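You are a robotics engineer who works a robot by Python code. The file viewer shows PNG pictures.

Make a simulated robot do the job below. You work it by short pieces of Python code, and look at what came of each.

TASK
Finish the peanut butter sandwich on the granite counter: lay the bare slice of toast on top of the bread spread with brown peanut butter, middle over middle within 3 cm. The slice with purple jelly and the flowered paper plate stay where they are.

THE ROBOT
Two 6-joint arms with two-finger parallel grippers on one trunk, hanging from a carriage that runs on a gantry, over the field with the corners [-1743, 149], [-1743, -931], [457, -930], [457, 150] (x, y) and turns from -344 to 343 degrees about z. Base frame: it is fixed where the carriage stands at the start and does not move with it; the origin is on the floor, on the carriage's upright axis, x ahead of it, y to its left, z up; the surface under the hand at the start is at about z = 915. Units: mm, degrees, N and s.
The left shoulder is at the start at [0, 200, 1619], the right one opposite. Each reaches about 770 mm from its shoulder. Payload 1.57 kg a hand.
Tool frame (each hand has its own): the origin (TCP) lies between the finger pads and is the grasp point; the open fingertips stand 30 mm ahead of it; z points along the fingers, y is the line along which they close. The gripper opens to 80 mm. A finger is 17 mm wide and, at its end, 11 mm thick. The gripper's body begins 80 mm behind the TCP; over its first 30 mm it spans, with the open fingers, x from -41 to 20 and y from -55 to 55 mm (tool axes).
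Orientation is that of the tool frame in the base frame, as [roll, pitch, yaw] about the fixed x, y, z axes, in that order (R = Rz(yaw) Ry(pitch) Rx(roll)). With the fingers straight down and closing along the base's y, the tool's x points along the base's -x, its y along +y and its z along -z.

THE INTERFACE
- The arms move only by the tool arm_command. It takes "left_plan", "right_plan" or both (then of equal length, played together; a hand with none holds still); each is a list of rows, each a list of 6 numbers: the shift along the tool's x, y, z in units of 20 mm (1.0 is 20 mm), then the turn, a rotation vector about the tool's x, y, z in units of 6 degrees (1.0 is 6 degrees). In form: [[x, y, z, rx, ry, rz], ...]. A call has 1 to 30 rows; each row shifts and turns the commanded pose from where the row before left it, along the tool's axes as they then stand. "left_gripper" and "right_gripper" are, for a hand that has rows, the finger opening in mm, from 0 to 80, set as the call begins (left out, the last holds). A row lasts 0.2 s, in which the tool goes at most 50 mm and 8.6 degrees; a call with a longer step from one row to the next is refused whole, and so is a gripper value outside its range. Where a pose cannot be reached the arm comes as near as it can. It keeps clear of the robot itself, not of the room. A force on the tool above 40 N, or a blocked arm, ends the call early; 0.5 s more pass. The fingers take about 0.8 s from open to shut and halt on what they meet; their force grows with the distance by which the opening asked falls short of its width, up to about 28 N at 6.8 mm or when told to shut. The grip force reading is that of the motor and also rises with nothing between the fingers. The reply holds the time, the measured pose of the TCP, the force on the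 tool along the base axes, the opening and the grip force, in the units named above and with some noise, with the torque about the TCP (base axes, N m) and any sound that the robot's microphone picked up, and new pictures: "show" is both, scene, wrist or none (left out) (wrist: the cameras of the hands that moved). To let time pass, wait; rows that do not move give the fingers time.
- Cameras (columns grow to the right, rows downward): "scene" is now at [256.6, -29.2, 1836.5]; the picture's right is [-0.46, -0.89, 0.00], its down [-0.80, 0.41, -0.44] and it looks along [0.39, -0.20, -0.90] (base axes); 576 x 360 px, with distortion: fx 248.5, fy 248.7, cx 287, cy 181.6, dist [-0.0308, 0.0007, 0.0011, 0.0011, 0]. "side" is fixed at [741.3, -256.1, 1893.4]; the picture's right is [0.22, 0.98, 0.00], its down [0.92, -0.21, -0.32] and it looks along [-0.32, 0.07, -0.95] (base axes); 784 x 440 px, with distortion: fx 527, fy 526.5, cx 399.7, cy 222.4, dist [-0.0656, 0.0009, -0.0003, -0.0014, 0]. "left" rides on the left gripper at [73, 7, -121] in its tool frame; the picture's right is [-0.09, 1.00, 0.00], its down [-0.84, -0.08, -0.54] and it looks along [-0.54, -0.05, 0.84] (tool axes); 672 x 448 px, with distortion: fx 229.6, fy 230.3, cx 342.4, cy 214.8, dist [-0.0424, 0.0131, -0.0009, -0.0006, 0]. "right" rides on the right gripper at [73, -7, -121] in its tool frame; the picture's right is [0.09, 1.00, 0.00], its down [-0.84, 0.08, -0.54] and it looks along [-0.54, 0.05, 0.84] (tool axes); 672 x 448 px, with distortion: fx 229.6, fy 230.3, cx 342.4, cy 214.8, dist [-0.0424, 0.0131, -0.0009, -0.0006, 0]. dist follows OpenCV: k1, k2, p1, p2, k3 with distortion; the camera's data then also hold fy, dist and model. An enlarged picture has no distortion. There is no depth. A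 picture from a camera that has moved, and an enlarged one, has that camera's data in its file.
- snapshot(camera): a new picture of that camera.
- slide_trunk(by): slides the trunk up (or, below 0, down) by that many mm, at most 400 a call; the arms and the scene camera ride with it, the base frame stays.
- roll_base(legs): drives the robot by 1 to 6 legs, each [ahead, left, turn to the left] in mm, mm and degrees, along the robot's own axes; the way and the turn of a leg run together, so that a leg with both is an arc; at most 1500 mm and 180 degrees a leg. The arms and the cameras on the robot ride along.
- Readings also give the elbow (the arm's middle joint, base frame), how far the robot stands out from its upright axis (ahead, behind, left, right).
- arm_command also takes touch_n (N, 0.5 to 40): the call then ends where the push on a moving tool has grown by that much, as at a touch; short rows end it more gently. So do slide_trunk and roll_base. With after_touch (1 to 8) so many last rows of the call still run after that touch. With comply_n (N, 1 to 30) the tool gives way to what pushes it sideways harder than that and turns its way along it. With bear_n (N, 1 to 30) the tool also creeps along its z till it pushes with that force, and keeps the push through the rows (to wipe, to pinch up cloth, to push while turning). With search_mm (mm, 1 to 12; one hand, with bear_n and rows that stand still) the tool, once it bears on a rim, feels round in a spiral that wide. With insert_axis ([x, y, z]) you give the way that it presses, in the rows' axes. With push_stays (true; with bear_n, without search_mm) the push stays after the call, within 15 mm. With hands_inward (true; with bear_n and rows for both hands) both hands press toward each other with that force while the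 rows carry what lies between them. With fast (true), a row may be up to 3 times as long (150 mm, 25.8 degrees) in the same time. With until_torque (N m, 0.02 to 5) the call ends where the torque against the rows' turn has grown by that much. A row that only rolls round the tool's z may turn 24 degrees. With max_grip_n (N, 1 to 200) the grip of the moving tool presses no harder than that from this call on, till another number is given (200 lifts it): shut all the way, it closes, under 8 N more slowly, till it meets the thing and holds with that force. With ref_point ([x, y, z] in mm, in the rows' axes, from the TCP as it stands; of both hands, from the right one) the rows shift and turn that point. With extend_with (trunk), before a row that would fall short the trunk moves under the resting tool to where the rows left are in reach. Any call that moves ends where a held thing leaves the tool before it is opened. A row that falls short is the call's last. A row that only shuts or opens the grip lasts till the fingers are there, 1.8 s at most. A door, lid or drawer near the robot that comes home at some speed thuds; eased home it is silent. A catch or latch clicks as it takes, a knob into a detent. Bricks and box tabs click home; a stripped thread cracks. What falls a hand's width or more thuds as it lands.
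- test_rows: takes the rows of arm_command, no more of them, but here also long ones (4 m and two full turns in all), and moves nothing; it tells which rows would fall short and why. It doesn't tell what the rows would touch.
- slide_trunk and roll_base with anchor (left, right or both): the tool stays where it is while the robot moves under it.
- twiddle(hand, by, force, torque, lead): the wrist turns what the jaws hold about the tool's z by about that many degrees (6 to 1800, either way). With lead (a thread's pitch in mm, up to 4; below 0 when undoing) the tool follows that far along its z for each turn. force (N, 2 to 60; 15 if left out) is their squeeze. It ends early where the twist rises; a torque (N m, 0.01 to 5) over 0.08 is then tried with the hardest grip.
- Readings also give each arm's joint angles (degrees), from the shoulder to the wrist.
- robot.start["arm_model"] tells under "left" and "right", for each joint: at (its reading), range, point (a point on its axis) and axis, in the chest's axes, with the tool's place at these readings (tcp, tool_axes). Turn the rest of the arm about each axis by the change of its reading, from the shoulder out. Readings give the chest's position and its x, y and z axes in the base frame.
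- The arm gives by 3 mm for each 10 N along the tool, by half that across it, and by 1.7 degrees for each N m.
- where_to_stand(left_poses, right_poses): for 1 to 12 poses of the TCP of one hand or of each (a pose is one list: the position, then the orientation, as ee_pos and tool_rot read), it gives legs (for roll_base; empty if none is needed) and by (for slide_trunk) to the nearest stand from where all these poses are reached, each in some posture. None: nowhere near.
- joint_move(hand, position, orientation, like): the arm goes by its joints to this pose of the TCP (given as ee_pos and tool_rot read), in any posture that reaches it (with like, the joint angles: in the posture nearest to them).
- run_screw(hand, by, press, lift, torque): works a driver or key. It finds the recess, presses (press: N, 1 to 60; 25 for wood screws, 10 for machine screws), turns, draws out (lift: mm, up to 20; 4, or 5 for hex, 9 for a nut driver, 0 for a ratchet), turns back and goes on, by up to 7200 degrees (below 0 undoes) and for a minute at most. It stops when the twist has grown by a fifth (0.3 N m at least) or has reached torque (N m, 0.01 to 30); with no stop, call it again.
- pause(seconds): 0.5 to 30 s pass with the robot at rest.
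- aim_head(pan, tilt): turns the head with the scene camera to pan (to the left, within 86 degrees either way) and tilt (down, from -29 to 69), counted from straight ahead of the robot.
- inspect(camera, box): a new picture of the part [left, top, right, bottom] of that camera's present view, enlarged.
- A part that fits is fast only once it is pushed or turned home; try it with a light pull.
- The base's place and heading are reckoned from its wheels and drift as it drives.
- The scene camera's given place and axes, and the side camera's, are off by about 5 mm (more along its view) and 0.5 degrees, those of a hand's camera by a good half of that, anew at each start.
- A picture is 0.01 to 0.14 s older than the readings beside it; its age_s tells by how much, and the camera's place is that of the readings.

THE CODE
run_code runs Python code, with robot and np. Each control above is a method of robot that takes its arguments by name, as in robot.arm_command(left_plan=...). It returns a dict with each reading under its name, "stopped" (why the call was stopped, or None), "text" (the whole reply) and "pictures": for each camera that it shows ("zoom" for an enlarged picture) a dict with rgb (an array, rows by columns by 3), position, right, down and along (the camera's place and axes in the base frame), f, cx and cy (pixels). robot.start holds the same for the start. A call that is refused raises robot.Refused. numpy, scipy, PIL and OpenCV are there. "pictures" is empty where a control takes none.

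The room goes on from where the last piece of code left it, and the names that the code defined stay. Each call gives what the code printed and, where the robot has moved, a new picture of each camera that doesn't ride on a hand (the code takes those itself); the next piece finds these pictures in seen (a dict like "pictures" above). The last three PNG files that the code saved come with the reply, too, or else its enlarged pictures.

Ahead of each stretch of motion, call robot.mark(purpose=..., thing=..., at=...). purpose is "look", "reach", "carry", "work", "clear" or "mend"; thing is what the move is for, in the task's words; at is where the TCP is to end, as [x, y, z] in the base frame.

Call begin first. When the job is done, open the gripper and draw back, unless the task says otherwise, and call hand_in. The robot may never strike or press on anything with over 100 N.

Request:
begin()

```text
The code runs in /workdir/runs/start0.
time: 0.0
left_ee_pos: [229.6, 201.8, 1000.0]
left_tool_rot: [-180.0, 28.7, 180.0]
left_wrist_force: [-0.5, 0.5, 0.1]
left_ft_torque: [0.01, -0.02, 0.0]
left_finger_gap: 80.1
left_gripper_force: 0.1
left_joint angles: [0.0, -21.3, 0.0, 86.8, 0.0, -36.8, 0.1]
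left_elbow: [-79.1, 201.1, 1326.4]
right_ee_pos: [332.9, -365.0, 1000.6]
right_tool_rot: [-179.9, 0.0, -180.0]
right_wrist_force: [-0.4, 0.5, 0.2]
right_ft_torque: [-0.02, 0.03, 0.03]
right_finger_gap: 79.9
right_gripper_force: 0.0
right_joint angles: [26.2, 34.0, 0.0, 21.0, 0.0, -55.0, -26.2]
right_elbow: [176.4, -285.7, 1390.1]
trunk travel left (down, up): [-619.0, 17.0]
robot x, y, heading: [2.9, -0.4, -0.1]
stands out: [382.0, 138.0, 263.0, 418.0]
chest position: [0.1, 0.4, 1619.0]
chest axes: [[1.0, 0.0, 0.0], [0.0, 1.0, 0.0], [0.0, 0.0, 1.0]]
head pan, tilt: [-27.2, 63.9]
at 0 s; pictures: scene, side
```

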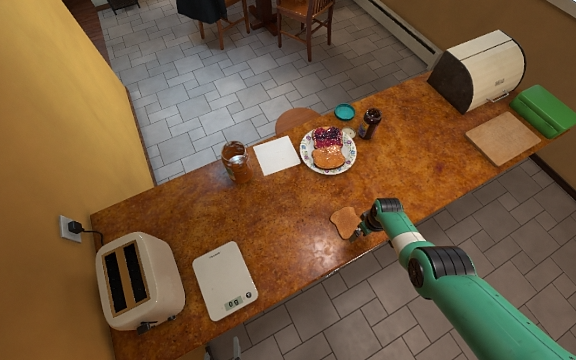

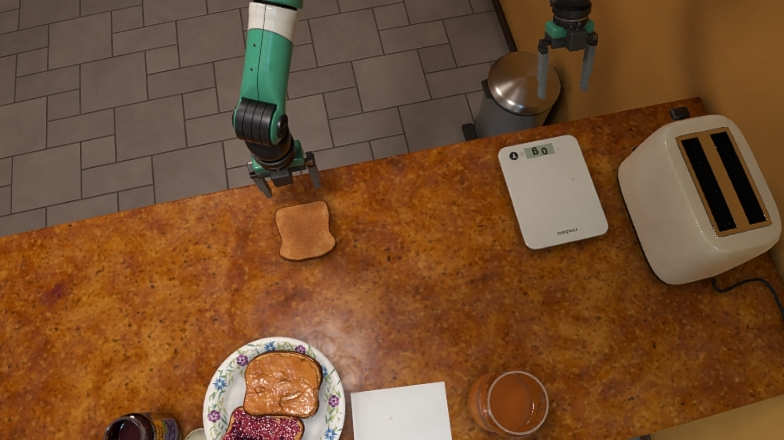

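```python
from PIL import Image
import cv2
print(robot.start.keys())
for k,v in robot.start['pictures'].items():
    print(k,{a:b for a,b in v.items() if a!='rgb'})
z1=robot.inspect(camera='side',box=[245,175,365,285])
z2=robot.inspect(camera='side',box=[190,320,360,440])
z3=robot.inspect(camera='scene',box=[316,192,386,252])
z4=robot.inspect(camera='scene',box=[290,115,370,185])
for i,z in enumerate([z1,z2,z3,z4]):
    p=z['pictures']['zoom']
    print({a:b for a,b in p.items() if a!='rgb'},p['rgb'].shape)
    Image.fromarray(p['rgb']).save(f'z{i+1}.png')
print(robot.start['arm_model'])
```

```text
dict_keys(['stopped', 'text', 'time', 'left_ee_pos', 'left_tool_rot', 'left_wrist_force', 'left_ft_torque', 'left_finger_gap', 'left_gripper_force', 'left_joint angles', 'left_elbow', 'right_ee_pos', 'right_tool_rot', 'right_wrist_force', 'right_ft_torque', 'right_finger_gap', 'right_gripper_force', 'right_joint angles', 'right_elbow', 'trunk travel left (down, up)', 'robot x, y, heading', 'stands out', 'chest position', 'chest axes', 'head pan, tilt', 'pictures', 'arm_model'])
scene {'position': array([ 256.6,  -29.2, 1836.5]), 'right': array([-0.4575, -0.8892,  0.    ]), 'down': array([-0.7983,  0.4107, -0.4404]), 'along': array([ 0.3916, -0.2015, -0.8978]), 'f': 248.5, 'cx': 287.0, 'cy': 181.6, 'fy': 248.7, 'dist': array([-0.0308,  0.0007,  0.0011,  0.0011,  0.    ]), 'model': 'radial', 'age_s': 0.064}
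right {'position': array([ 259.5, -370.7, 1119.8]), 'right': array([-9.260e-02,  9.957e-01,  1.000e-04]), 'down': array([0.8373, 0.0778, 0.5413]), 'along': array([ 0.5389,  0.0502, -0.8408]), 'f': 229.6, 'cx': 342.4, 'cy': 214.8, 'fy': 230.3, 'dist': array([-0.0424,  0.0131, -0.0009, -0.0006,  0.    ]), 'model': 'radial', 'age_s': 0.076}
left {'position': array([ 108. ,  207.9, 1071.7]), 'right': array([0.0814, 0.9958, 0.0438]), 'down': array([ 0.4736, -0.0773,  0.8773]), 'along': array([ 0.8769, -0.0507, -0.4779]), 'f': 229.6, 'cx': 342.4, 'cy': 214.8, 'fy': 230.3, 'dist': array([-0.0424,  0.0131, -0.0009, -0.0006,  0.    ]), 'model': 'radial', 'age_s': 0.077}
side {'position': array([ 741.3, -256.1, 1893.4]), 'right': array([0.2195, 0.9756, 0.    ]), 'down': array([ 0.9232, -0.2077, -0.3233]), 'along': array([-0.3154,  0.0709, -0.9463]), 'f': 527.0, 'cx': 399.7, 'cy': 222.4, 'fy': 526.5, 'dist': array([-0.0656,  0.0009, -0.0003, -0.0014,  0.    ]), 'model': 'radial', 'age_s': 0.069}
{'position': array([ 741.3, -256.1, 1893.4]), 'right': array([0.2195, 0.9756, 0.    ]), 'down': array([ 0.9232, -0.2077, -0.3233]), 'along': array([-0.3154,  0.0709, -0.9463]), 'f': 2110.3, 'cx': 772.7, 'cy': 190.8, 'age_s': 0.069} (443, 784, 3)
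{'position': array([ 741.3, -256.1, 1893.4]), 'right': array([0.2195, 0.9756, 0.    ]), 'down': array([ 0.9232, -0.2077, -0.3233]), 'along': array([-0.3154,  0.0709, -0.9463]), 'f': 1873.0, 'cx': 843.0, 'cy': -348.2, 'age_s': 0.069} (443, 784, 3)
{'position': array([ 256.6,  -29.2, 1836.5]), 'right': array([-0.4575, -0.8892,  0.    ]), 'down': array([-0.7983,  0.4107, -0.4404]), 'along': array([ 0.3916, -0.2015, -0.8978]), 'f': 1477.1, 'cx': -94.2, 'cy': -62.1, 'age_s': 0.064} (358, 576, 3)
{'position': array([ 256.6,  -29.2, 1836.5]), 'right': array([-0.4575, -0.8892,  0.    ]), 'down': array([-0.7983,  0.4107, -0.4404]), 'along': array([ 0.3916, -0.2015, -0.8978]), 'f': 1265.6, 'cx': 67.9, 'cy': 340.9, 'age_s': 0.064} (358, 576, 3)
{'left': {'at': [-0.04, -21.29, 0.0, 86.8, -0.05, -36.83, 0.08], 'range': [[-107.0, 107.0], [-66.0, 124.0], [0.0, 0.0], [2.0, 147.0], [-164.0, 164.0], [-55.0, 115.0], [-172.0, 172.0]], 'point': [[0.0, 199.6, 95.2], [0.0, 199.6, 0.0], [-33.0, 199.6, -84.6], [-78.8, 199.6, -294.3], [-24.2, 199.6, -355.9], [121.3, 199.5, -422.2], [154.9, 199.5, -483.6]], 'axis': [[0.0, 0.0, 1.0], [-0.0007, -1.0, 0.0], [0.0, 0.0, 0.0], [-0.0007, -1.0, 0.0], [-0.9101, 0.0006, 0.4145], [-0.001, -1.0, -0.0008], [-0.48, -0.0002, 0.8773]], 'slides': [False, False, False, False, False, False, False], 'tcp': [229.3, 199.5, -619.6], 'tool_axes': [[-0.8773, -0.0001, -0.48], [-0.0002, 1.0, 0.0001], [0.48, 0.0002, -0.8773]]}, 'right': {'at': [26.19, 34.05, 0.0, 20.96, 0.0, -55.0, -26.19], 'range': [[-107.0, 107.0], [-66.0, 124.0], [0.0, 0.0], [2.0, 147.0], [-164.0, 164.0], [-55.0, 115.0], [-172.0, 172.0]], 'point': [[0.0, -199.6, 95.2], [0.0, -199.6, 0.0], [45.7, -222.0, -75.3], [177.0, -286.6, -232.2], [215.1, -305.4, -302.8], [332.7, -363.2, -394.4], [332.7, -363.2, -464.4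]], 'axis': [[0.0, 0.0, -1.0], [-0.4413, -0.8974, 0.0], [0.0, 0.0, 0.0], [-0.4413, -0.8974, 0.0], [0.7351, -0.3615, -0.5735], [-0.4412, -0.8974, 0.0001], [0.0001, -0.0001, -1.0]], 'slides': [False, False, False, False, False, False, False], 'tcp': [332.7, -363.2, -619.4], 'tool_axes': [[-1.0, -0.0001, -0.0001], [-0.0001, 1.0, -0.0001], [0.0001, -0.0001, -1.0]]}}
at 0 s; pictures: z2.png, z3.png, z4.png
```

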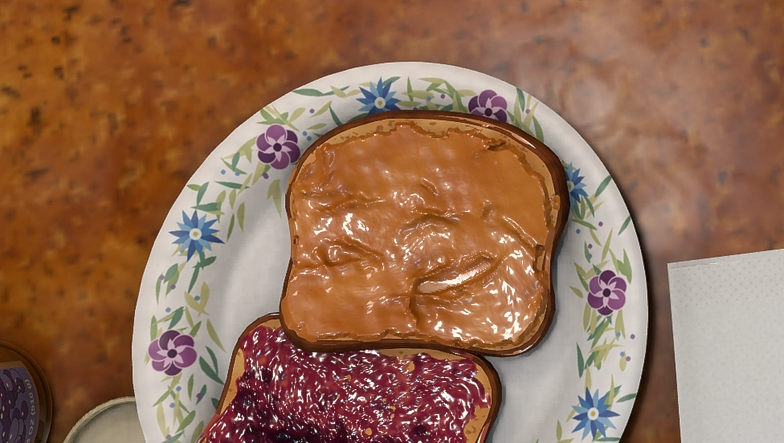

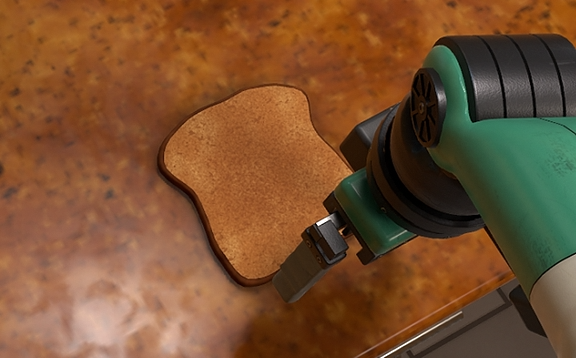

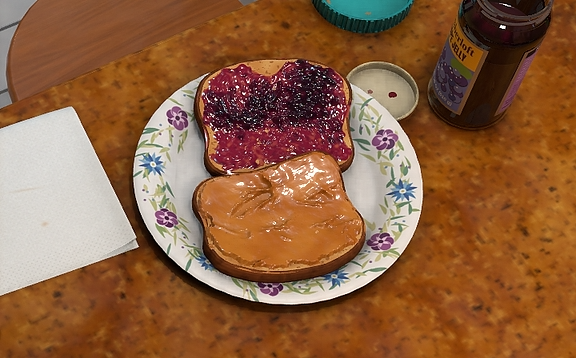

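View /workdir/runs/start0/z1.png

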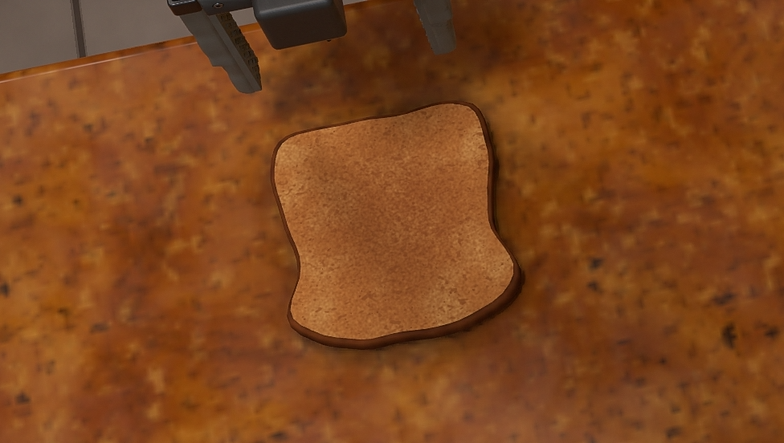

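```python
r=robot.snapshot(camera='right'); pr=r['pictures']['right']
Image.fromarray(pr['rgb']).resize((1344,896),Image.LANCZOS).save('r0.png')
l=robot.snapshot(camera='left'); pl=l['pictures']['left']
Image.fromarray(pl['rgb']).resize((1344,896),Image.LANCZOS).save('l0.png')
```

```text
at 0 s; pictures: r0.png, l0.png
```

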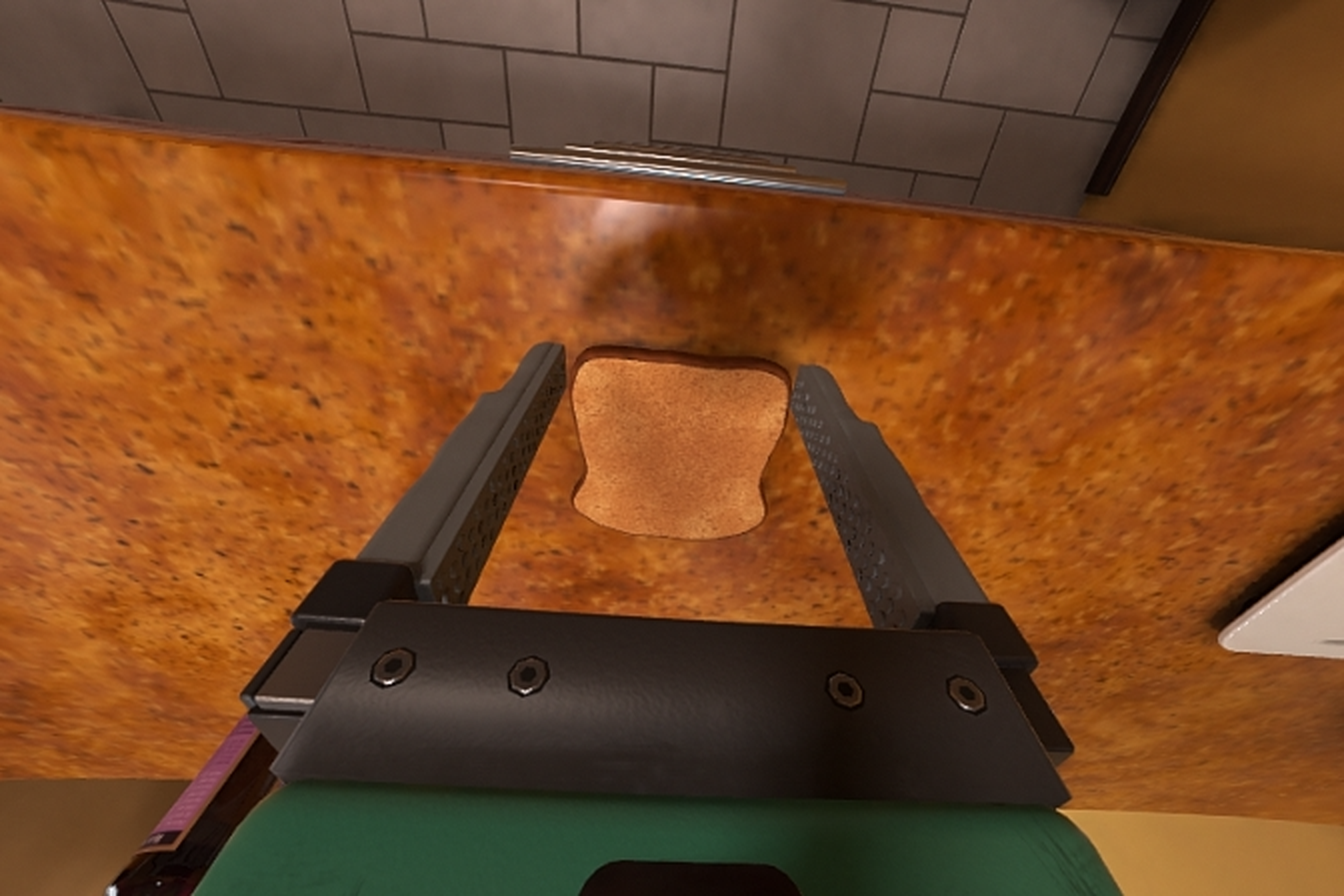

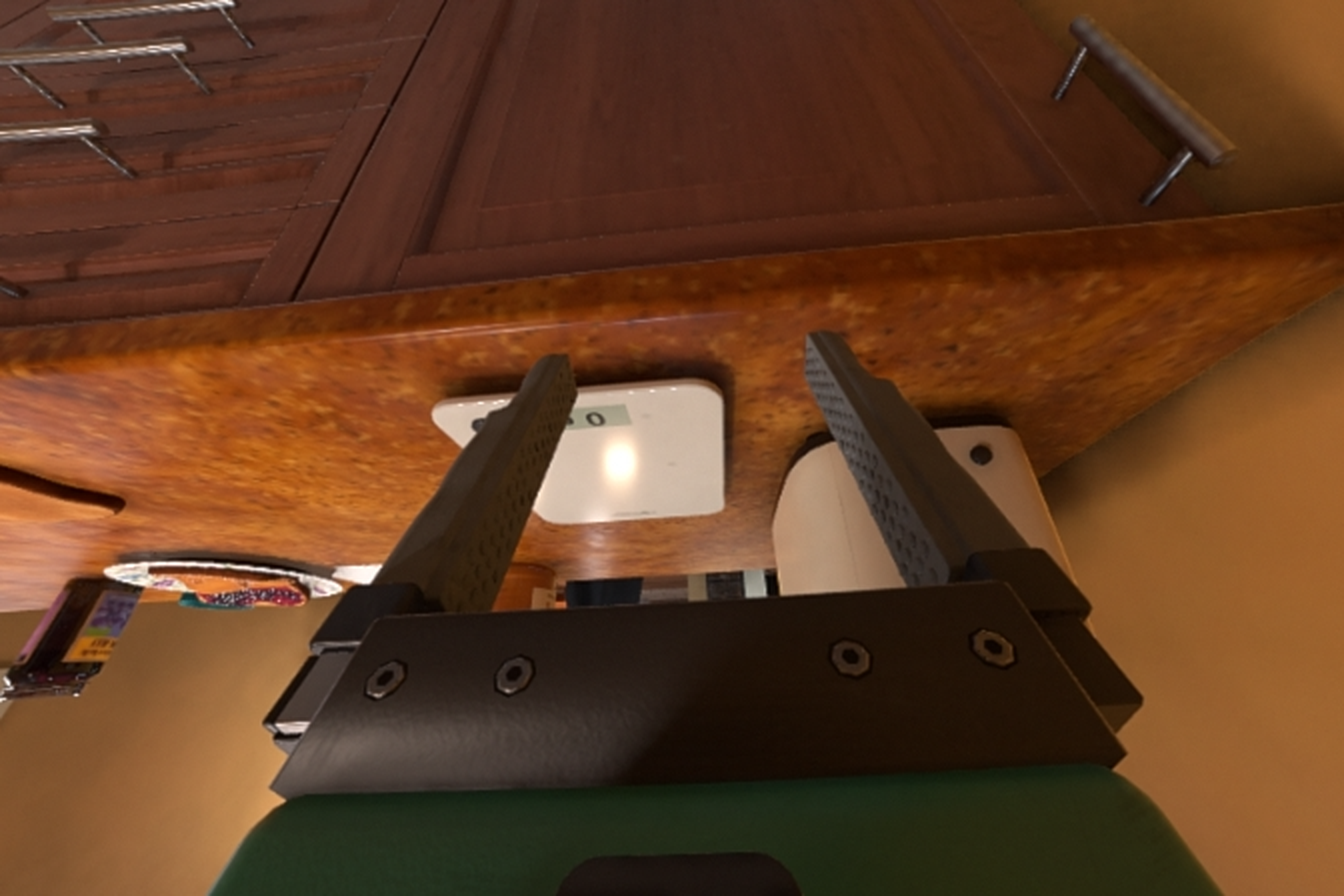

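```python
from scipy.spatial.transform import Rotation as Rot
def ray(p,u,v):
    fx=p['f']; fy=p.get('fy',fx)
    if 'dist' in p and p['dist'] is not None:
        K=np.array([[fx,0,p['cx']],[0,fy,p['cy']],[0,0,1.]])
        x,y=cv2.undistortPointsIter(np.array([[[u,v]]],float),K,np.array(p['dist'],float),None,None,(3,100,1e-9))[0,0]
    else:
        x=(u-p['cx'])/fx; y=(v-p['cy'])/fy
    d=x*np.array(p['right'])+y*np.array(p['down'])+np.array(p['along'])
    return np.array(p['position'],float),d/np.linalg.norm(d)
def onz(p,u,v,z):
    o,d=ray(p,u,v); return o+d*(z-o[2])/d[2]
def tri(*obs):
    A=np.zeros((3,3));b=np.zeros(3);rs=[]
    for p,u,v in obs:
        o,d=ray(p,u,v); M=np.eye(3)-np.outer(d,d); A+=M; b+=M@o; rs.append((o,M))
    x=np.linalg.solve(A,b)
    return x.round(1),[round(float(np.linalg.norm(M@(x-o))),1) for o,M in rs]
def proj(p,X):
    X=np.atleast_2d(X)-np.array(p['position'])
    c=np.stack([X@np.array(p['right']),X@np.array(p['down']),X@np.array(p['along'])],1)
    fx=p['f']; fy=p.get('fy',fx)
    K=np.array([[fx,0,p['cx']],[0,fy,p['cy']],[0,0,1.]])
    d=np.array(p['dist'],float) if 'dist' in p else np.zeros(5)
    return cv2.projectPoints(c.reshape(-1,1,3),np.zeros(3),np.zeros(3),K,d)[0].reshape(-1,2)
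def zoom(cam,box,name):
    p=robot.inspect(camera=cam,box=box)['pictures']['zoom']
    Image.fromarray(p['rgb']).save(name); return p
Z1,Z2,Z3,Z4=[z['pictures']['zoom'] for z in (z1,z2,z3,z4)]
ZR=zoom('right',[250,160,430,280],'zr.png')
ZL=zoom('left',[0,215,180,335],'zl.png')
ZR2=zoom('right',[230,40,450,185],'zr2.png')
np.set_printoptions(suppress=True,precision=1)
print('toast side',[onz(Z1,u,v,926) for u,v in [(283,140),(472,104),(516,268),(292,318),(385,338),(390,117),(299,265),(491,218)]])
S=robot.start['pictures']['side']; SC=robot.start['pictures']['scene']
print('edge side',[onz(S,u,v,915) for u,v in [(0,237),(200,196),(400,154),(600,116),(698,97)]])
print('edge right',[onz(pr,u/2,v/2,915) for u,v in [(0,110),(300,138),(500,160),(900,202),(1080,218),(1340,252)]])
print('toast right',[onz(pr,u/2,v/2,926) for u,v in [(585,362),(785,375),(762,515),(577,505),(670,538),(680,362),(586,465),(763,475)]])
```

```text
toast side [array([ 340.8, -411.2,  926. ]), array([ 342.5, -317.9,  926. ]), array([ 430., -312.,  926.]), array([ 431. , -420.2,  926. ]), array([ 450.4, -378.7,  926. ]), array([ 340.4, -358.3,  926. ]), array([ 405.7, -413.1,  926. ]), array([ 402.6, -319.2,  926. ])]
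edge side [array([ 268.8, -976.4,  915. ]), array([ 272.2, -562.6,  915. ]), array([ 270.3, -149.5,  915. ]), array([274.6, 288.1, 915. ]), array([274.7, 522.6, 915. ])]
edge right [array([ 274.9, -623.8,  915. ]), array([ 272.1, -518.2,  915. ]), array([ 273.3, -441.7,  915. ]), array([ 273.2, -281.2,  915. ]), array([ 270.9, -203.1,  915. ]), array([273.5, -82.5, 915. ])]
toast right [array([ 351.3, -408.2,  926. ]), array([ 349.3, -315.3,  926. ]), array([ 437.3, -309.8,  926. ]), array([ 439.5, -414.9,  926. ]), array([ 460.5, -360.8,  926. ]), array([ 347.3, -364.7,  926. ]), array([ 410.7, -409.1,  926. ]), array([ 408.6, -314.6,  926. ])]
at 0 s; pictures: zr.png, zl.png, zr2.png
```

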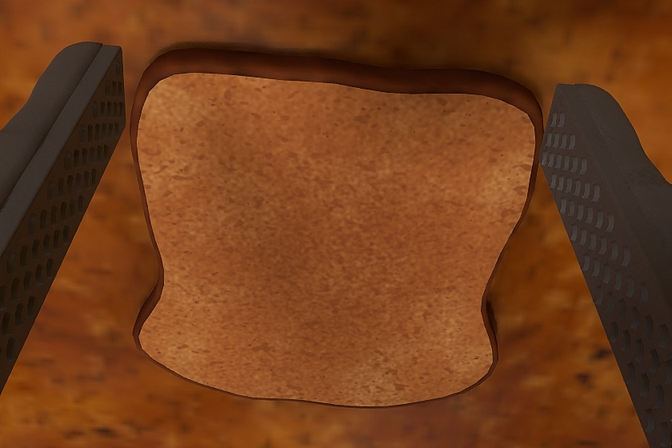

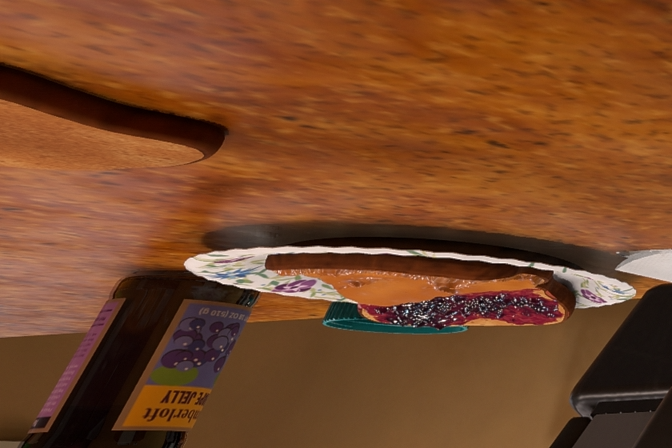

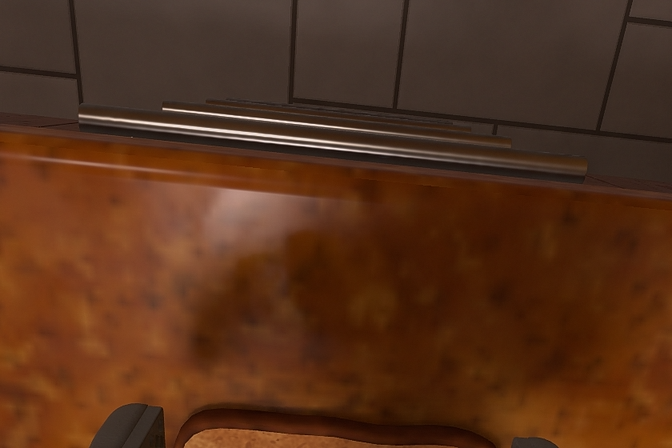

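```python
# counter edge from left camera and right camera (line along y): intersect in x-z
def xz(p,u,v):
    o,d=ray(p,u,v); return o[[0,2]],d[[0,2]]/np.linalg.norm(d[[0,2]])
def inter(a,b):
    t=np.linalg.solve(np.stack([a[1],-b[1]],1),b[0]-a[0]); return a[0]+t[0]*a[1]
print('highlight',inter(xz(pl,300,161),xz(ZR2,150,176)))
print('bottom',inter(xz(pl,300,135.5),xz(ZR2,330,157)))
print('highlight on 914',onz(ZR2,150,176,914),onz(pl,300,161,914))
# toast corners
print('toast', tri((Z1,515,268),(Z3,164,160),(ZR,493,352)), tri((Z1,292,318),(Z3,300,90),(ZR,141,340)), tri((Z1,470,105),(Z3,245,279),(ZR,522,108)))
print('toast hand cams',tri((ZL,203,155),(ZR,490,360)))
# flowers on the plate
for n,a,b in [('purple L',(607,292),(166,218)),('purple near',(487,105),(270,288)),('purple R near',(278,146),(380,241)),('blue R',(197,234),(402,191)),('purple R',(172,351),(384,139)),('blue L',(595,414),(152,164))]:
    print(n,tri((Z2,*a),(Z4,*b)))
for n,a,b in [('far R',(290,335),(328,155)),('far L',(530,345),(200,184)),('near L',(555,170),(218,258)),('near R',(297,175),(363,228)),('near mid',(420,118),(295,270)),('groove',(414,290),(272,192))]:
    print('PB',n,tri((Z2,*a),(Z4,*b)))
for z in (300,450,650): print('bin',z,onz(S,524,83,z),onz(S,560,83,z))
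ZL2=zoom('left',[45,265,175,320],'zl2.png')
ZS=zoom('scene',[305,140,353,175],'zs.png')
ZD=zoom('side',[235,343,330,423],'zd.png')
```

```text
highlight [283.  910.5]
bottom [275.9 881.7]
highlight on 914 [ 282.6 -420.4  914. ] [279.2 158.4 914. ]
toast (array([ 433.4, -309.7,  928.1]), [3.8, 4.4, 1.6]) (array([ 434.8, -415.2,  929.8]), [4.9, 4.9, 0.1]) (array([ 347.8, -316.1,  930. ]), [3.9, 5.0, 2.4])
toast hand cams (array([ 437.3, -309. ,  928.4]), [2.4, 2.4])
purple L (array([ 718. , -364.8,  923.6]), [4.6, 4.6])
purple near (array([ 617.8, -406.3,  929.4]), [5.3, 5.3])
purple R near (array([ 614.6, -511.3,  928.5]), [5.3, 5.3])
blue R (array([ 647.6, -555.5,  928.1]), [5.3, 5.3])
purple R (array([ 699.2, -572.4,  928.1]), [6.1, 6.1])
blue L (array([ 771.2, -380.6,  923.5]), [4.4, 4.4])
PB far R (array([ 704.2, -515.4,  934.7]), [4.9, 4.9])
PB far L (array([ 733.5, -405.9,  925.7]), [4.0, 4.0])
PB near L (array([ 656.9, -377.8,  940.2]), [4.4, 4.4])
PB near R (array([ 630.7, -503.7,  931.3]), [4.7, 4.7])
PB near mid (array([ 619.3, -434.9,  935.3]), [9.5, 9.5])
PB groove (array([ 696.7, -455.5,  929.2]), [4.7, 4.7])
bin 300 [-203.2  408.6  300. ] [-176.2  535.3  300. ]
bin 450 [-114.2  346.   450. ] [-89.9 460.8 450. ]
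bin 650 [  4.3 262.6 650. ] [ 25.3 361.5 650. ]
at 0 s; pictures: zl2.png, zs.png, zd.png
```

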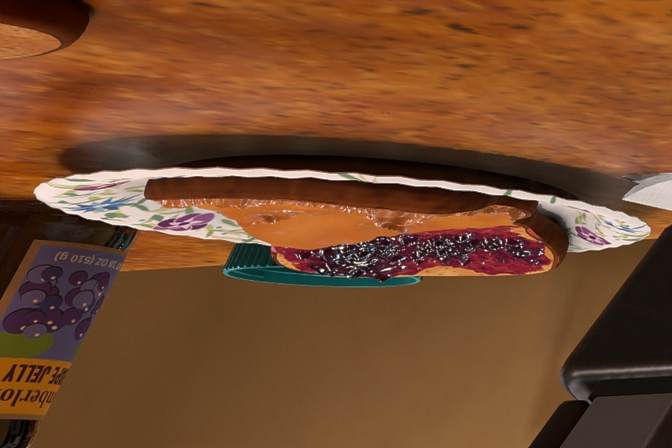

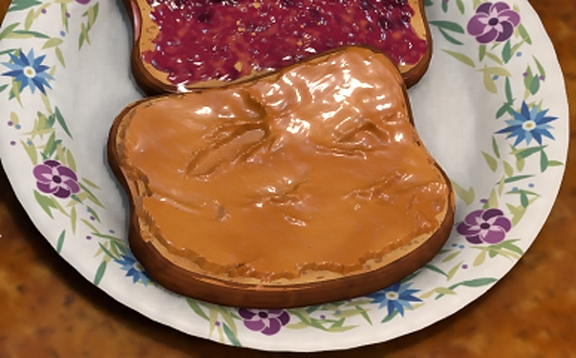

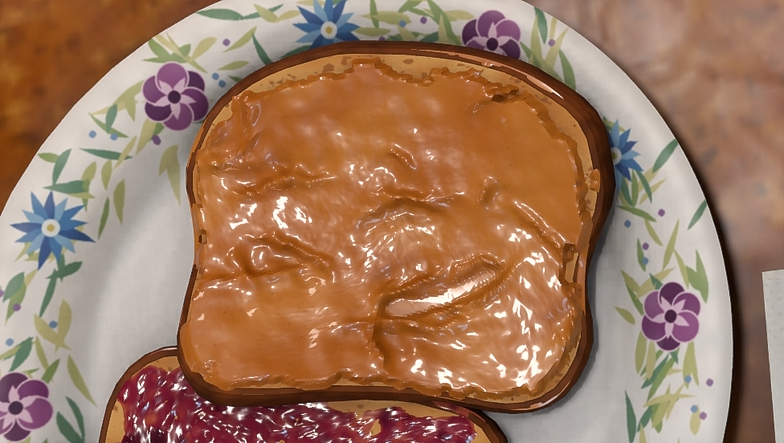

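```python
from scipy.optimize import least_squares
def onx(p,u,v,x):
    o,d=ray(p,u,v); return o+d*(x-o[0])/d[0]
print('PB near top',onx(ZL2,350,199,622),'rim',onx(ZL2,230,170,592),'far',onx(ZL2,420,234,732),onx(ZL2,290,248,712))
print('toast top/bottom',tri((ZL,203,155),(ZR,490,360)), onz(ZL,100,128,927),onz(ZL,100,98,915))
AM=robot.start['arm_model']['right']
def fk(q,chest=np.array([0.1,0.4,1619.]),M=AM,pts=False):
    R=np.eye(3);t=np.zeros(3);P=[]
    for i in range(7):
        a=np.array(M['axis'][i]);p=np.array(M['point'][i])
        P.append(R@p+t+chest)
        if np.linalg.norm(a)<.5: continue
        Ri=Rot.from_rotvec(a/np.linalg.norm(a)*np.radians(q[i]-M['at'][i])).as_matrix()
        t=t+R@(p-Ri@p); R=R@Ri
    pos=R@np.array(M['tcp'])+t+chest; Rt=R@np.array(M['tool_axes']).T
    return (pos,Rt,P) if pts else (pos,Rt)
idx=[0,1,3,4,5,6]
lo=np.array([AM['range'][i][0] for i in idx]);hi=np.array([AM['range'][i][1] for i in idx])
def ik(pos,R,q0,chest):
    def full(x):
        q=np.zeros(7);q[idx]=x;return q
    def f(x):
        p,Rt=fk(full(x),chest)
        return np.r_[p-pos,Rot.from_matrix(Rt@R.T).as_rotvec()*200]
    s=least_squares(f,np.clip(np.array(q0)[idx],lo+.01,hi-.01),bounds=(lo,hi))
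    return full(s.x),np.linalg.norm(s.fun)
def ori(pitch,yaw=0,roll=0):
    # pitch: fingers below horizontal; yaw: heading of fingers; roll about tool z
    R0=np.array([[-1,0,0],[0,1,0],[0,0,-1.]])
    return Rot.from_euler('z',yaw,degrees=True).as_matrix()@Rot.from_euler('y',-(90-pitch),degrees=True).as_matrix()@R0@Rot.from_euler('z',roll,degrees=True).as_matrix()
print(ori(0,0,90).round(2))
q0=robot.start['right_joint angles']
C=lambda dz:np.array([0.1,0.4,1619.+dz])
for dz in (0,-50,-100,-150):
  for pit in (90,80,70,60,50):
    R=ori(pit); out=[]
    for tip in ([480,-362,950],[480,-362,921],[362,-362,921]):
        q,e=ik(np.array(tip)-30*R[:,2],R,q0,C(dz)); out.append((q[[3,5]].round(0),round(e,1)))
    print(dz,pit,out)
```

```text
PB near top [ 622.  -388.5  943.3] rim [ 592.  -420.4  934. ] far [ 732.  -463.2  938.3] [ 712.  -516.4  945.7]
toast top/bottom (array([ 437.3, -309. ,  928.4]), [2.4, 2.4]) [ 408.4 -318.6  927. ] [ 403.4 -319.6  915. ]
[[-0.  0.  1.]
 [ 1.  0.  0.]
 [-0.  1. -0.]]
0 90 [(array([ 14., -42.]), np.float64(90.0)), (array([ 14., -38.]), np.float64(107.3)), (array([ 14., -41.]), np.float64(43.4))]
0 80 [(array([ 14., -35.]), np.float64(71.1)), (array([ 14., -31.]), np.float64(90.0)), (array([ 14., -34.]), np.float64(26.4))]
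0 70 [(array([ 14., -27.]), np.float64(56.8)), (array([ 14., -24.]), np.float64(77.2)), (array([ 14., -25.]), np.float64(15.4))]
0 60 [(array([ 14., -20.]), np.float64(48.6)), (array([ 14., -17.]), np.float64(70.6)), (array([ 14., -20.]), np.float64(13.2))]
0 50 [(array([ 14., -15.]), np.float64(48.1)), (array([ 14., -13.]), np.float64(70.9)), (array([ 14., -21.]), np.float64(20.2))]
-50 90 [(array([ 14., -49.]), np.float64(63.0)), (array([ 14., -45.]), np.float64(78.2)), (array([ 14., -50.]), np.float64(12.9))]
-50 80 [(array([ 14., -42.]), np.float64(41.7)), (array([ 14., -38.]), np.float64(58.3)), (array([ 35., -53.]), np.float64(0.0))]
-50 70 [(array([ 14., -34.]), np.float64(24.3)), (array([ 14., -30.]), np.float64(42.7)), (array([ 49., -49.]), np.float64(0.0))]
-50 60 [(array([ 14., -26.]), np.float64(13.0)), (array([ 14., -22.]), np.float64(33.3)), (array([ 52., -41.]), np.float64(0.0))]
-50 50 [(array([ 14., -19.]), np.float64(10.3)), (array([ 14., -16.]), np.float64(32.0)), (array([ 47., -33.]), np.float64(0.0))]
-100 90 [(array([ 11., -55.]), np.float64(40.2)), (array([ 14., -52.]), np.float64(52.9)), (array([  2., -53.]), np.float64(11.0))]
-100 80 [(array([ 14., -51.]), np.float64(16.6)), (array([ 14., -46.]), np.float64(30.6)), (array([ 18., -55.]), np.float64(35.5))]
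-100 70 [(array([ 29., -50.]), np.float64(0.0)), (array([ 14., -38.]), np.float64(12.0)), (array([ 67., -55.]), np.float64(22.6))]
-100 60 [(array([ 46., -48.]), np.float64(0.0)), (array([ 21., -32.]), np.float64(0.0)), (array([ 73., -55.]), np.float64(0.2))]
-100 50 [(array([ 51., -39.]), np.float64(0.0)), (array([ 30., -27.]), np.float64(0.0)), (array([ 71., -46.]), np.float64(0.0))]
-150 90 [(array([  2., -55.]), np.float64(25.8)), (array([  6., -55.]), np.float64(32.7)), (array([  2., -55.]), np.float64(43.5))]
-150 80 [(array([  2., -52.]), np.float64(1.8)), (array([ 14., -55.]), np.float64(7.4)), (array([  2., -55.]), np.float64(57.7))]
-150 70 [(array([ 20., -55.]), np.float64(26.4)), (array([ 34., -55.]), np.float64(8.9)), (array([  2., -51.]), np.float64(77.4))]
-150 60 [(array([ 62., -55.]), np.float64(18.3)), (array([ 56., -55.]), np.float64(0.0)), (array([ 86., -55.]), np.float64(27.0))]
-150 50 [(array([ 70., -53.]), np.float64(0.0)), (array([ 60., -45.]), np.float64(0.0)), (array([ 88., -55.]), np.float64(3.9))]
at 0 s; pictures: none, as the robot has not moved
```

```python
np.set_printoptions(suppress=True,precision=1,linewidth=200)
def show(tag,pos,R,q,dz):
    q,e=ik(np.array(pos,float),R,q,C(dz)); P=fk(q,C(dz),pts=True)[2]
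    print(tag,np.array(pos).round(0),'q',q[idx].round(0),'err',round(e,1),'elbow',P[3].round(0),'wrist',P[5].round(0)); return q
for dz in (-120,-140):
  for pit in (48,54):
    R=ori(pit); q=q0
    for tip,d in (([482,-362,925-dz],0),([482,-362,923],dz),([420,-362,923],dz),([362,-362,923],dz)):
        q=show(f'hook {dz} {pit}',np.array(tip)-30*R[:,2],R,q,d)
for roll in (90,-90):
    print('roll',roll)
    best=None
    for s4 in (90,-90):
      for s6 in (-150,-60,60,150):
        q,e=ik(np.array([196,-362,921.]),ori(0,0,roll),[95,-5,0,80,s4,90,s6],C(-320))
        if e<.5: best=q
    q=best
    for pos,p,y in (([196,-362,921],0,0),([236,-362,921],0,0),([245,-362,980],5,0),([330,-380,1010],12,-3),([450,-400,1015],16,-7),([560,-425,1015],20,-12),([625,-438,986],20,-14),([625,-438,990],35,-14),([570,-425,990],35,-14)):
        q=show('',pos,ori(p,y,roll),q,-320)
```

```text
hook -120 48 [ 462. -362. 1067.] q [ 28.  22.  47.  33. -35. -49.] err 0.0 elbow [ 128. -266. 1351.] wrist [ 311. -362. 1235.]
hook -120 48 [ 462. -362.  945.] q [ 28.  22.  46.  34. -34. -50.] err 0.0 elbow [ 129. -267. 1231.] wrist [ 311. -362. 1113.]
hook -120 48 [ 400. -362.  945.] q [ 33.   9.  67.  32. -43. -51.] err 0.0 elbow [  66. -242. 1205.] wrist [ 249. -362. 1113.]
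hook -120 48 [ 342. -362.  945.] q [ 40.  -1.  78.  35. -49. -57.] err 0.0 elbow [  22. -218. 1196.] wrist [ 191. -362. 1113.]
hook -120 54 [ 464. -362. 1069.] q [ 26.  25.  46.  23. -41. -40.] err 0.0 elbow [ 142. -269. 1358.] wrist [ 332. -362. 1251.]
hook -120 54 [ 464. -362.  947.] q [ 26.  25.  45.  24. -40. -40.] err 0.0 elbow [ 143. -269. 1239.] wrist [ 332. -362. 1129.]
hook -120 54 [ 402. -362.  947.] q [ 31.  11.  67.  24. -49. -42.] err 0.0 elbow [  78. -246. 1208.] wrist [ 270. -362. 1129.]
hook -120 54 [ 344. -362.  947.] q [ 38.   1.  80.  26. -55. -48.] err 0.0 elbow [  32. -223. 1197.] wrist [ 212. -362. 1129.]
hook -140 48 [ 462. -362. 1087.] q [ 28.  19.  57.  28. -41. -43.] err 0.0 elbow [ 116. -260. 1344.] wrist [ 311. -362. 1255.]
hook -140 48 [ 462. -362.  945.] q [ 28.  19.  56.  29. -40. -44.] err 0.0 elbow [ 117. -260. 1205.] wrist [ 311. -362. 1113.]
hook -140 48 [ 400. -362.  945.] q [ 33.   7.  74.  30. -48. -47.] err 0.0 elbow [  59. -238. 1183.] wrist [ 249. -362. 1113.]
hook -140 48 [ 342. -362.  945.] q [ 40.  -2.  85.  33. -53. -53.] err 0.0 elbow [  17. -213. 1175.] wrist [ 191. -362. 1113.]
hook -140 54 [ 464. -362. 1089.] q [ 26.  22.  56.  21. -47. -36.] err 0.0 elbow [ 132. -264. 1352.] wrist [ 332. -362. 1271.]
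hook -140 54 [ 464. -362.  947.] q [ 26.  23.  55.  21. -46. -36.] err 0.0 elbow [ 132. -264. 1212.] wrist [ 332. -362. 1129.]
hook -140 54 [ 402. -362.  947.] q [ 31.  10.  74.  22. -54. -39.] err 0.0 elbow [  73. -243. 1186.] wrist [ 270. -362. 1129.]
hook -140 54 [ 344. -362.  947.] q [ 37.  -1.  86.  25. -55. -45.] err 8.9 elbow [  23. -217. 1176.] wrist [ 209. -355. 1121.]
roll 90
 [ 196 -362  921] q [100. -17.  96. -92. 100. 168.] err 0.0 elbow [  10. -142. 1000.] wrist [ -29. -362.  921.]
 [ 236 -362  921] q [ 86. -18.  96. -89.  86. 169.] err 0.0 elbow [  -4. -139. 1000.] wrist [  11. -362.  921.]
 [ 245 -362  980] q [ 83. -22. 109. -89.  81. 172.] err 32.2 elbow [ -10. -120. 1005.] wrist [  20. -351.  962.]
 [ 330 -380 1010] q [ 56. -16. 107. -88.  50. 172.] err 64.9 elbow [ -27. -159.  998.] wrist [ 105. -354.  971.]
 [ 450 -400 1015] q [ 36.   4.  88. -86.  28. 172.] err 76.1 elbow [  43. -231.  999.] wrist [ 233. -371.  971.]
 [ 560 -425 1015] q [ 28.  28.  57. -85.  16. 172.] err 70.1 elbow [ 153. -280. 1048.] wrist [ 358. -388.  997.]
 [ 625 -438  986] q [ 25.  62.   2. -58.  13. 144.] err 21.6 elbow [ 256. -317. 1184.] wrist [ 434. -399. 1049.]
 [ 625 -438  990] q [ 24.  63.   2. -87.   9. 172.] err 46.7 elbow [ 261. -314. 1192.] wrist [ 443. -395. 1062.]
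 [ 570 -425  990] q [ 29.  61.   2. -90.  19. 172.] err 80.5 elbow [ 247. -334. 1182.] wrist [ 418. -427. 1046.]
roll -90
 [ 196 -362  921] q [100. -17.  96. -92. 100. -12.] err 0.0 elbow [  10. -141. 1000.] wrist [ -29. -362.  921.]
 [ 236 -362  921] q [ 86. -18.  96. -89.  86. -11.] err 0.0 elbow [  -4. -139. 1000.] wrist [  11. -362.  921.]
 [ 245 -362  980] q [ 83. -20. 117. -96.  83.   8.] err 0.0 elbow [  -9. -126. 1003.] wrist [  21. -362. 1000.]
 [ 330 -380 1010] q [  57.  -11.  125. -118.   63.   34.] err 0.0 elbow [ -15. -176.  996.] wrist [ 110. -368. 1057.]
 [ 450 -400 1015] q [  37.    7.  110. -143.   51.   56.] err 0.0 elbow [  54. -239. 1002.] wrist [ 235. -374. 1077.]
 [ 560 -425 1015] q [  27.   26.   84. -159.   43.   69.] err 0.0 elbow [ 147. -275. 1043.] wrist [ 353. -381. 1092.]
 [ 625 -438  986] q [  24.   41.   50. -155.   23.   64.] err 0.0 elbow [ 205. -291. 1093.] wrist [ 420. -387. 1063.]
 [ 625 -438  990] q [  25.   49.   47. -164.   42.   72.] err 7.3 elbow [ 228. -304. 1126.] wrist [ 444. -402. 1116.]
 [ 570 -425  990] q [  27.   35.   75. -164.   56.   74.] err 10.4 elbow [ 178. -289. 1069.] wrist [ 387. -393. 1116.]
at 0 s; pictures: none, as the robot has not moved
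```

```python
def pose(r,h='right'):
    return np.array(r[h+'_ee_pos'],float),Rot.from_euler('xyz',r[h+'_tool_rot'],degrees=True).as_matrix()
p0,R0=pose(robot.start)
im=cv2.resize(ZR['rgb'],None,fx=2,fy=2,interpolation=cv2.INTER_CUBIC).copy()
for sy in (-1,1):
    for yy in (40,51):
        pts=[p0+R0@np.array([x,sy*yy,z]) for x,z in ((8.5,-20),(8.5,30),(-8.5,30),(-8.5,-20))]
        uv=(proj(ZR,np.array(pts))*2).astype(np.int32); cv2.polylines(im,[uv],False,(0,255,255) if yy==40 else (255,255,0),1)
Image.fromarray(im).save('chk.png')
out=[(200,50),(330,57),(450,68),(530,92),(543,130),(488,300),(498,355),(440,396),(370,408),(260,400),(190,385),(134,335),(160,270),(131,120)]
for u,v in out: print((u,v),onz(ZR,u,v,919 if v<100 else 924))
```

```text
(200, 50) [ 345.6 -399.3  919. ]
(330, 57) [ 344.5 -366.5  919. ]
(450, 68) [ 344.6 -335.8  919. ]
(530, 92) [ 349.3 -314.1  919. ]
(543, 130) [ 357.4 -309.8  924. ]
(488, 300) [ 414.7 -313.7  924. ]
(498, 355) [ 436.  -306.6  924. ]
(440, 396) [ 455.1 -321.8  924. ]
(370, 408) [ 462.6 -343.5  924. ]
(260, 400) [ 462.3 -379.2  924. ]
(190, 385) [ 457.7 -401.7  924. ]
(134, 335) [ 438.2 -418.5  924. ]
(160, 270) [ 412.5 -410.   924. ]
(131, 120) [ 364.4 -416.3  924. ]
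at 0 s; pictures: chk.png
```

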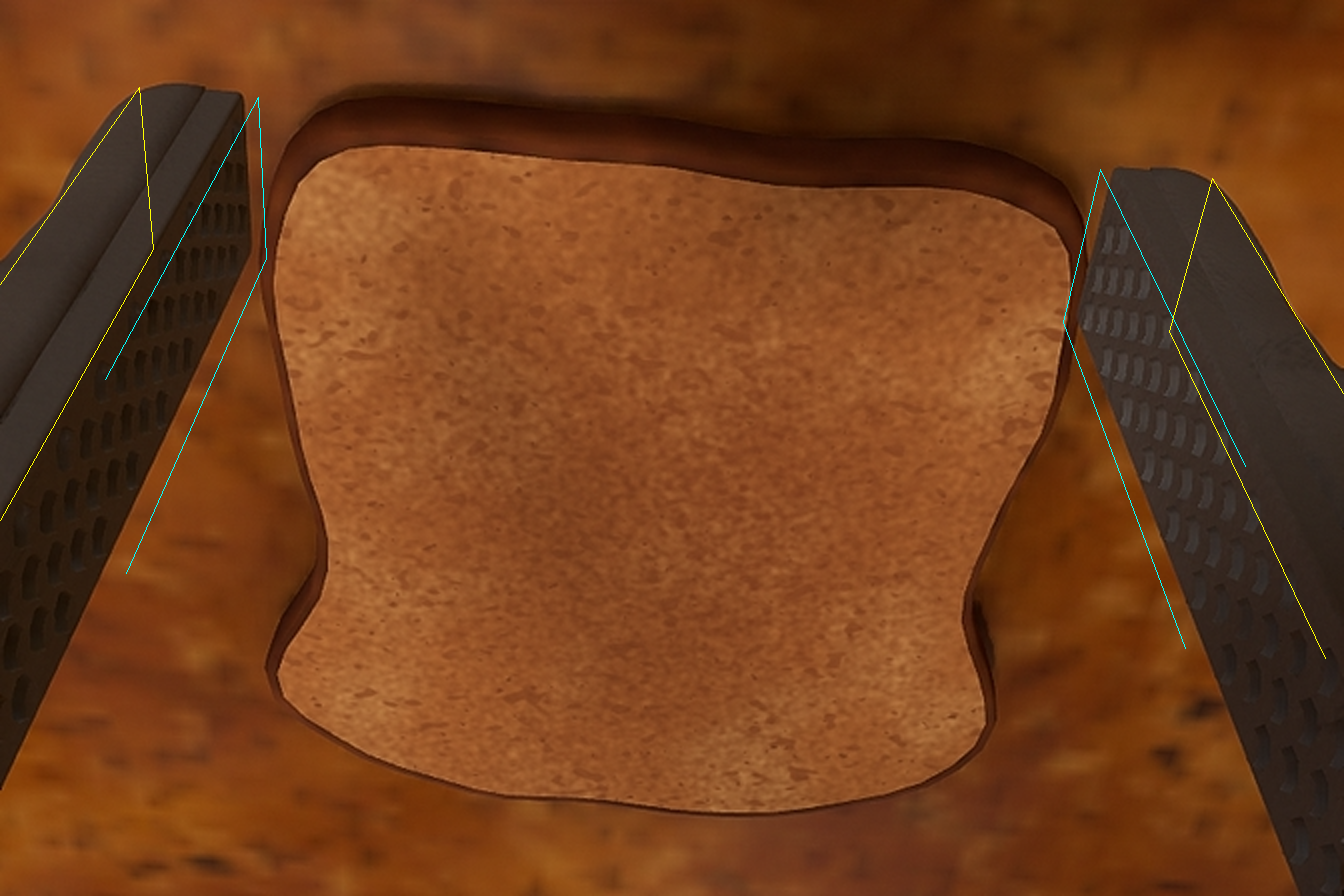

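```python
from scipy.spatial.transform import Slerp
from scipy.interpolate import CubicSpline, PchipInterpolator
def rows_from(p,R,poses):
    rows=[]
    for p2,R2 in poses:
        rows.append([float(x) for x in np.r_[R.T@(p2-p)/20,np.degrees(Rot.from_matrix(R.T@R2).as_rotvec())/6]])
        p,R=p2,R2
    return rows
def ease(n):
    t=np.arange(1,n+1)/n; return t*t*(3-2*t)
def line(p,R,p2,R2,n):
    sl=Slerp([0,1],Rot.from_matrix([R,R2]))
    return [(p+(np.array(p2)-p)*s,sl(s).as_matrix()) for s in ease(n)]
def rep(r):
    for k in ('stopped','time','right_ee_pos','right_tool_rot','right_wrist_force','right_ft_torque','right_finger_gap','right_gripper_force','right_joint angles','left_ee_pos','chest position'):
        print(k,r.get(k))
RH=ori(48)
hover=np.array([482,-362,1046.])-30*RH[:,2]
rows=rows_from(p0,R0,line(p0,R0,hover,RH,9))
print(robot.test_rows(right_plan=rows)['text'])
robot.mark(purpose='reach',thing='bare slice of toast',at=[462,-362,947])
r=robot.arm_command(right_plan=rows,right_gripper=50,show='wrist'); print(r['text'])
H1=r['pictures']['right']; Image.fromarray(H1['rgb']).resize((1344,896),Image.LANCZOS).save('h1.png')
uv=proj(H1,[[675,-450,940]])[0]; print(uv)
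H1z=zoom('right',[int(uv[0]-75),int(uv[1]-45),int(uv[0]+75),int(uv[1]+55)],'h1z.png')
```

```text
right hand would fall short: row 2 (row 2: joint 5 at its end (1 is at the shoulder); short by 13.0 mm and 4.0 degrees; another posture of the arm reaches the last pose; with extend_with the robot looks for a place from which the rows are in reach)
time: 0.8
left_ee_pos: [229.7, 201.8, 1000.0]
left_tool_rot: [-180.0, 28.7, 180.0]
left_wrist_force: [0.5, -0.3, 0.4]
left_ft_torque: [-0.01, 0.0, 0.02]
left_finger_gap: 80.1
left_gripper_force: 0.0
left_joint angles: [0.0, -21.3, 0.0, 86.8, -0.1, -36.8, 0.1]
left_elbow: [-79.1, 201.1, 1326.4]
right_ee_pos: [336.4, -362.9, 1001.1]
right_tool_rot: [180.0, 1.1, -179.9]
right_wrist_force: [1.4, 0.7, 1.2]
right_ft_torque: [0.02, 0.02, 0.03]
right_finger_gap: 50.2
right_gripper_force: 0.2
right_joint angles: [26.2, 33.7, 0.0, 22.1, 0.6, -54.7, -26.5]
right_elbow: [174.8, -287.5, 1385.0]
right hand out of reach, approached as far as the arm can: row 2 (row 2: joint 5 at its end (1 is at the shoulder); short by 13.0 mm and 4.0 degrees)
right joints allow a turn about the tool's z of: [200.0, -140.0]
trunk travel left (down, up): [-619.0, 17.0]
robot x, y, heading: [2.9, -0.4, -0.1]
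stands out: [382.0, 138.0, 263.0, 410.0]
chest position: [0.1, 0.4, 1619.1]
chest axes: [[1.0, 0.0, 0.0001], [0.0, 1.0, 0.0], [-0.0001, 0.0, 1.0]]
head pan, tilt: [-27.2, 63.9]
[271.8 356. ]
at 1 s; pictures: scene, side, h1.png, h1z.png
```

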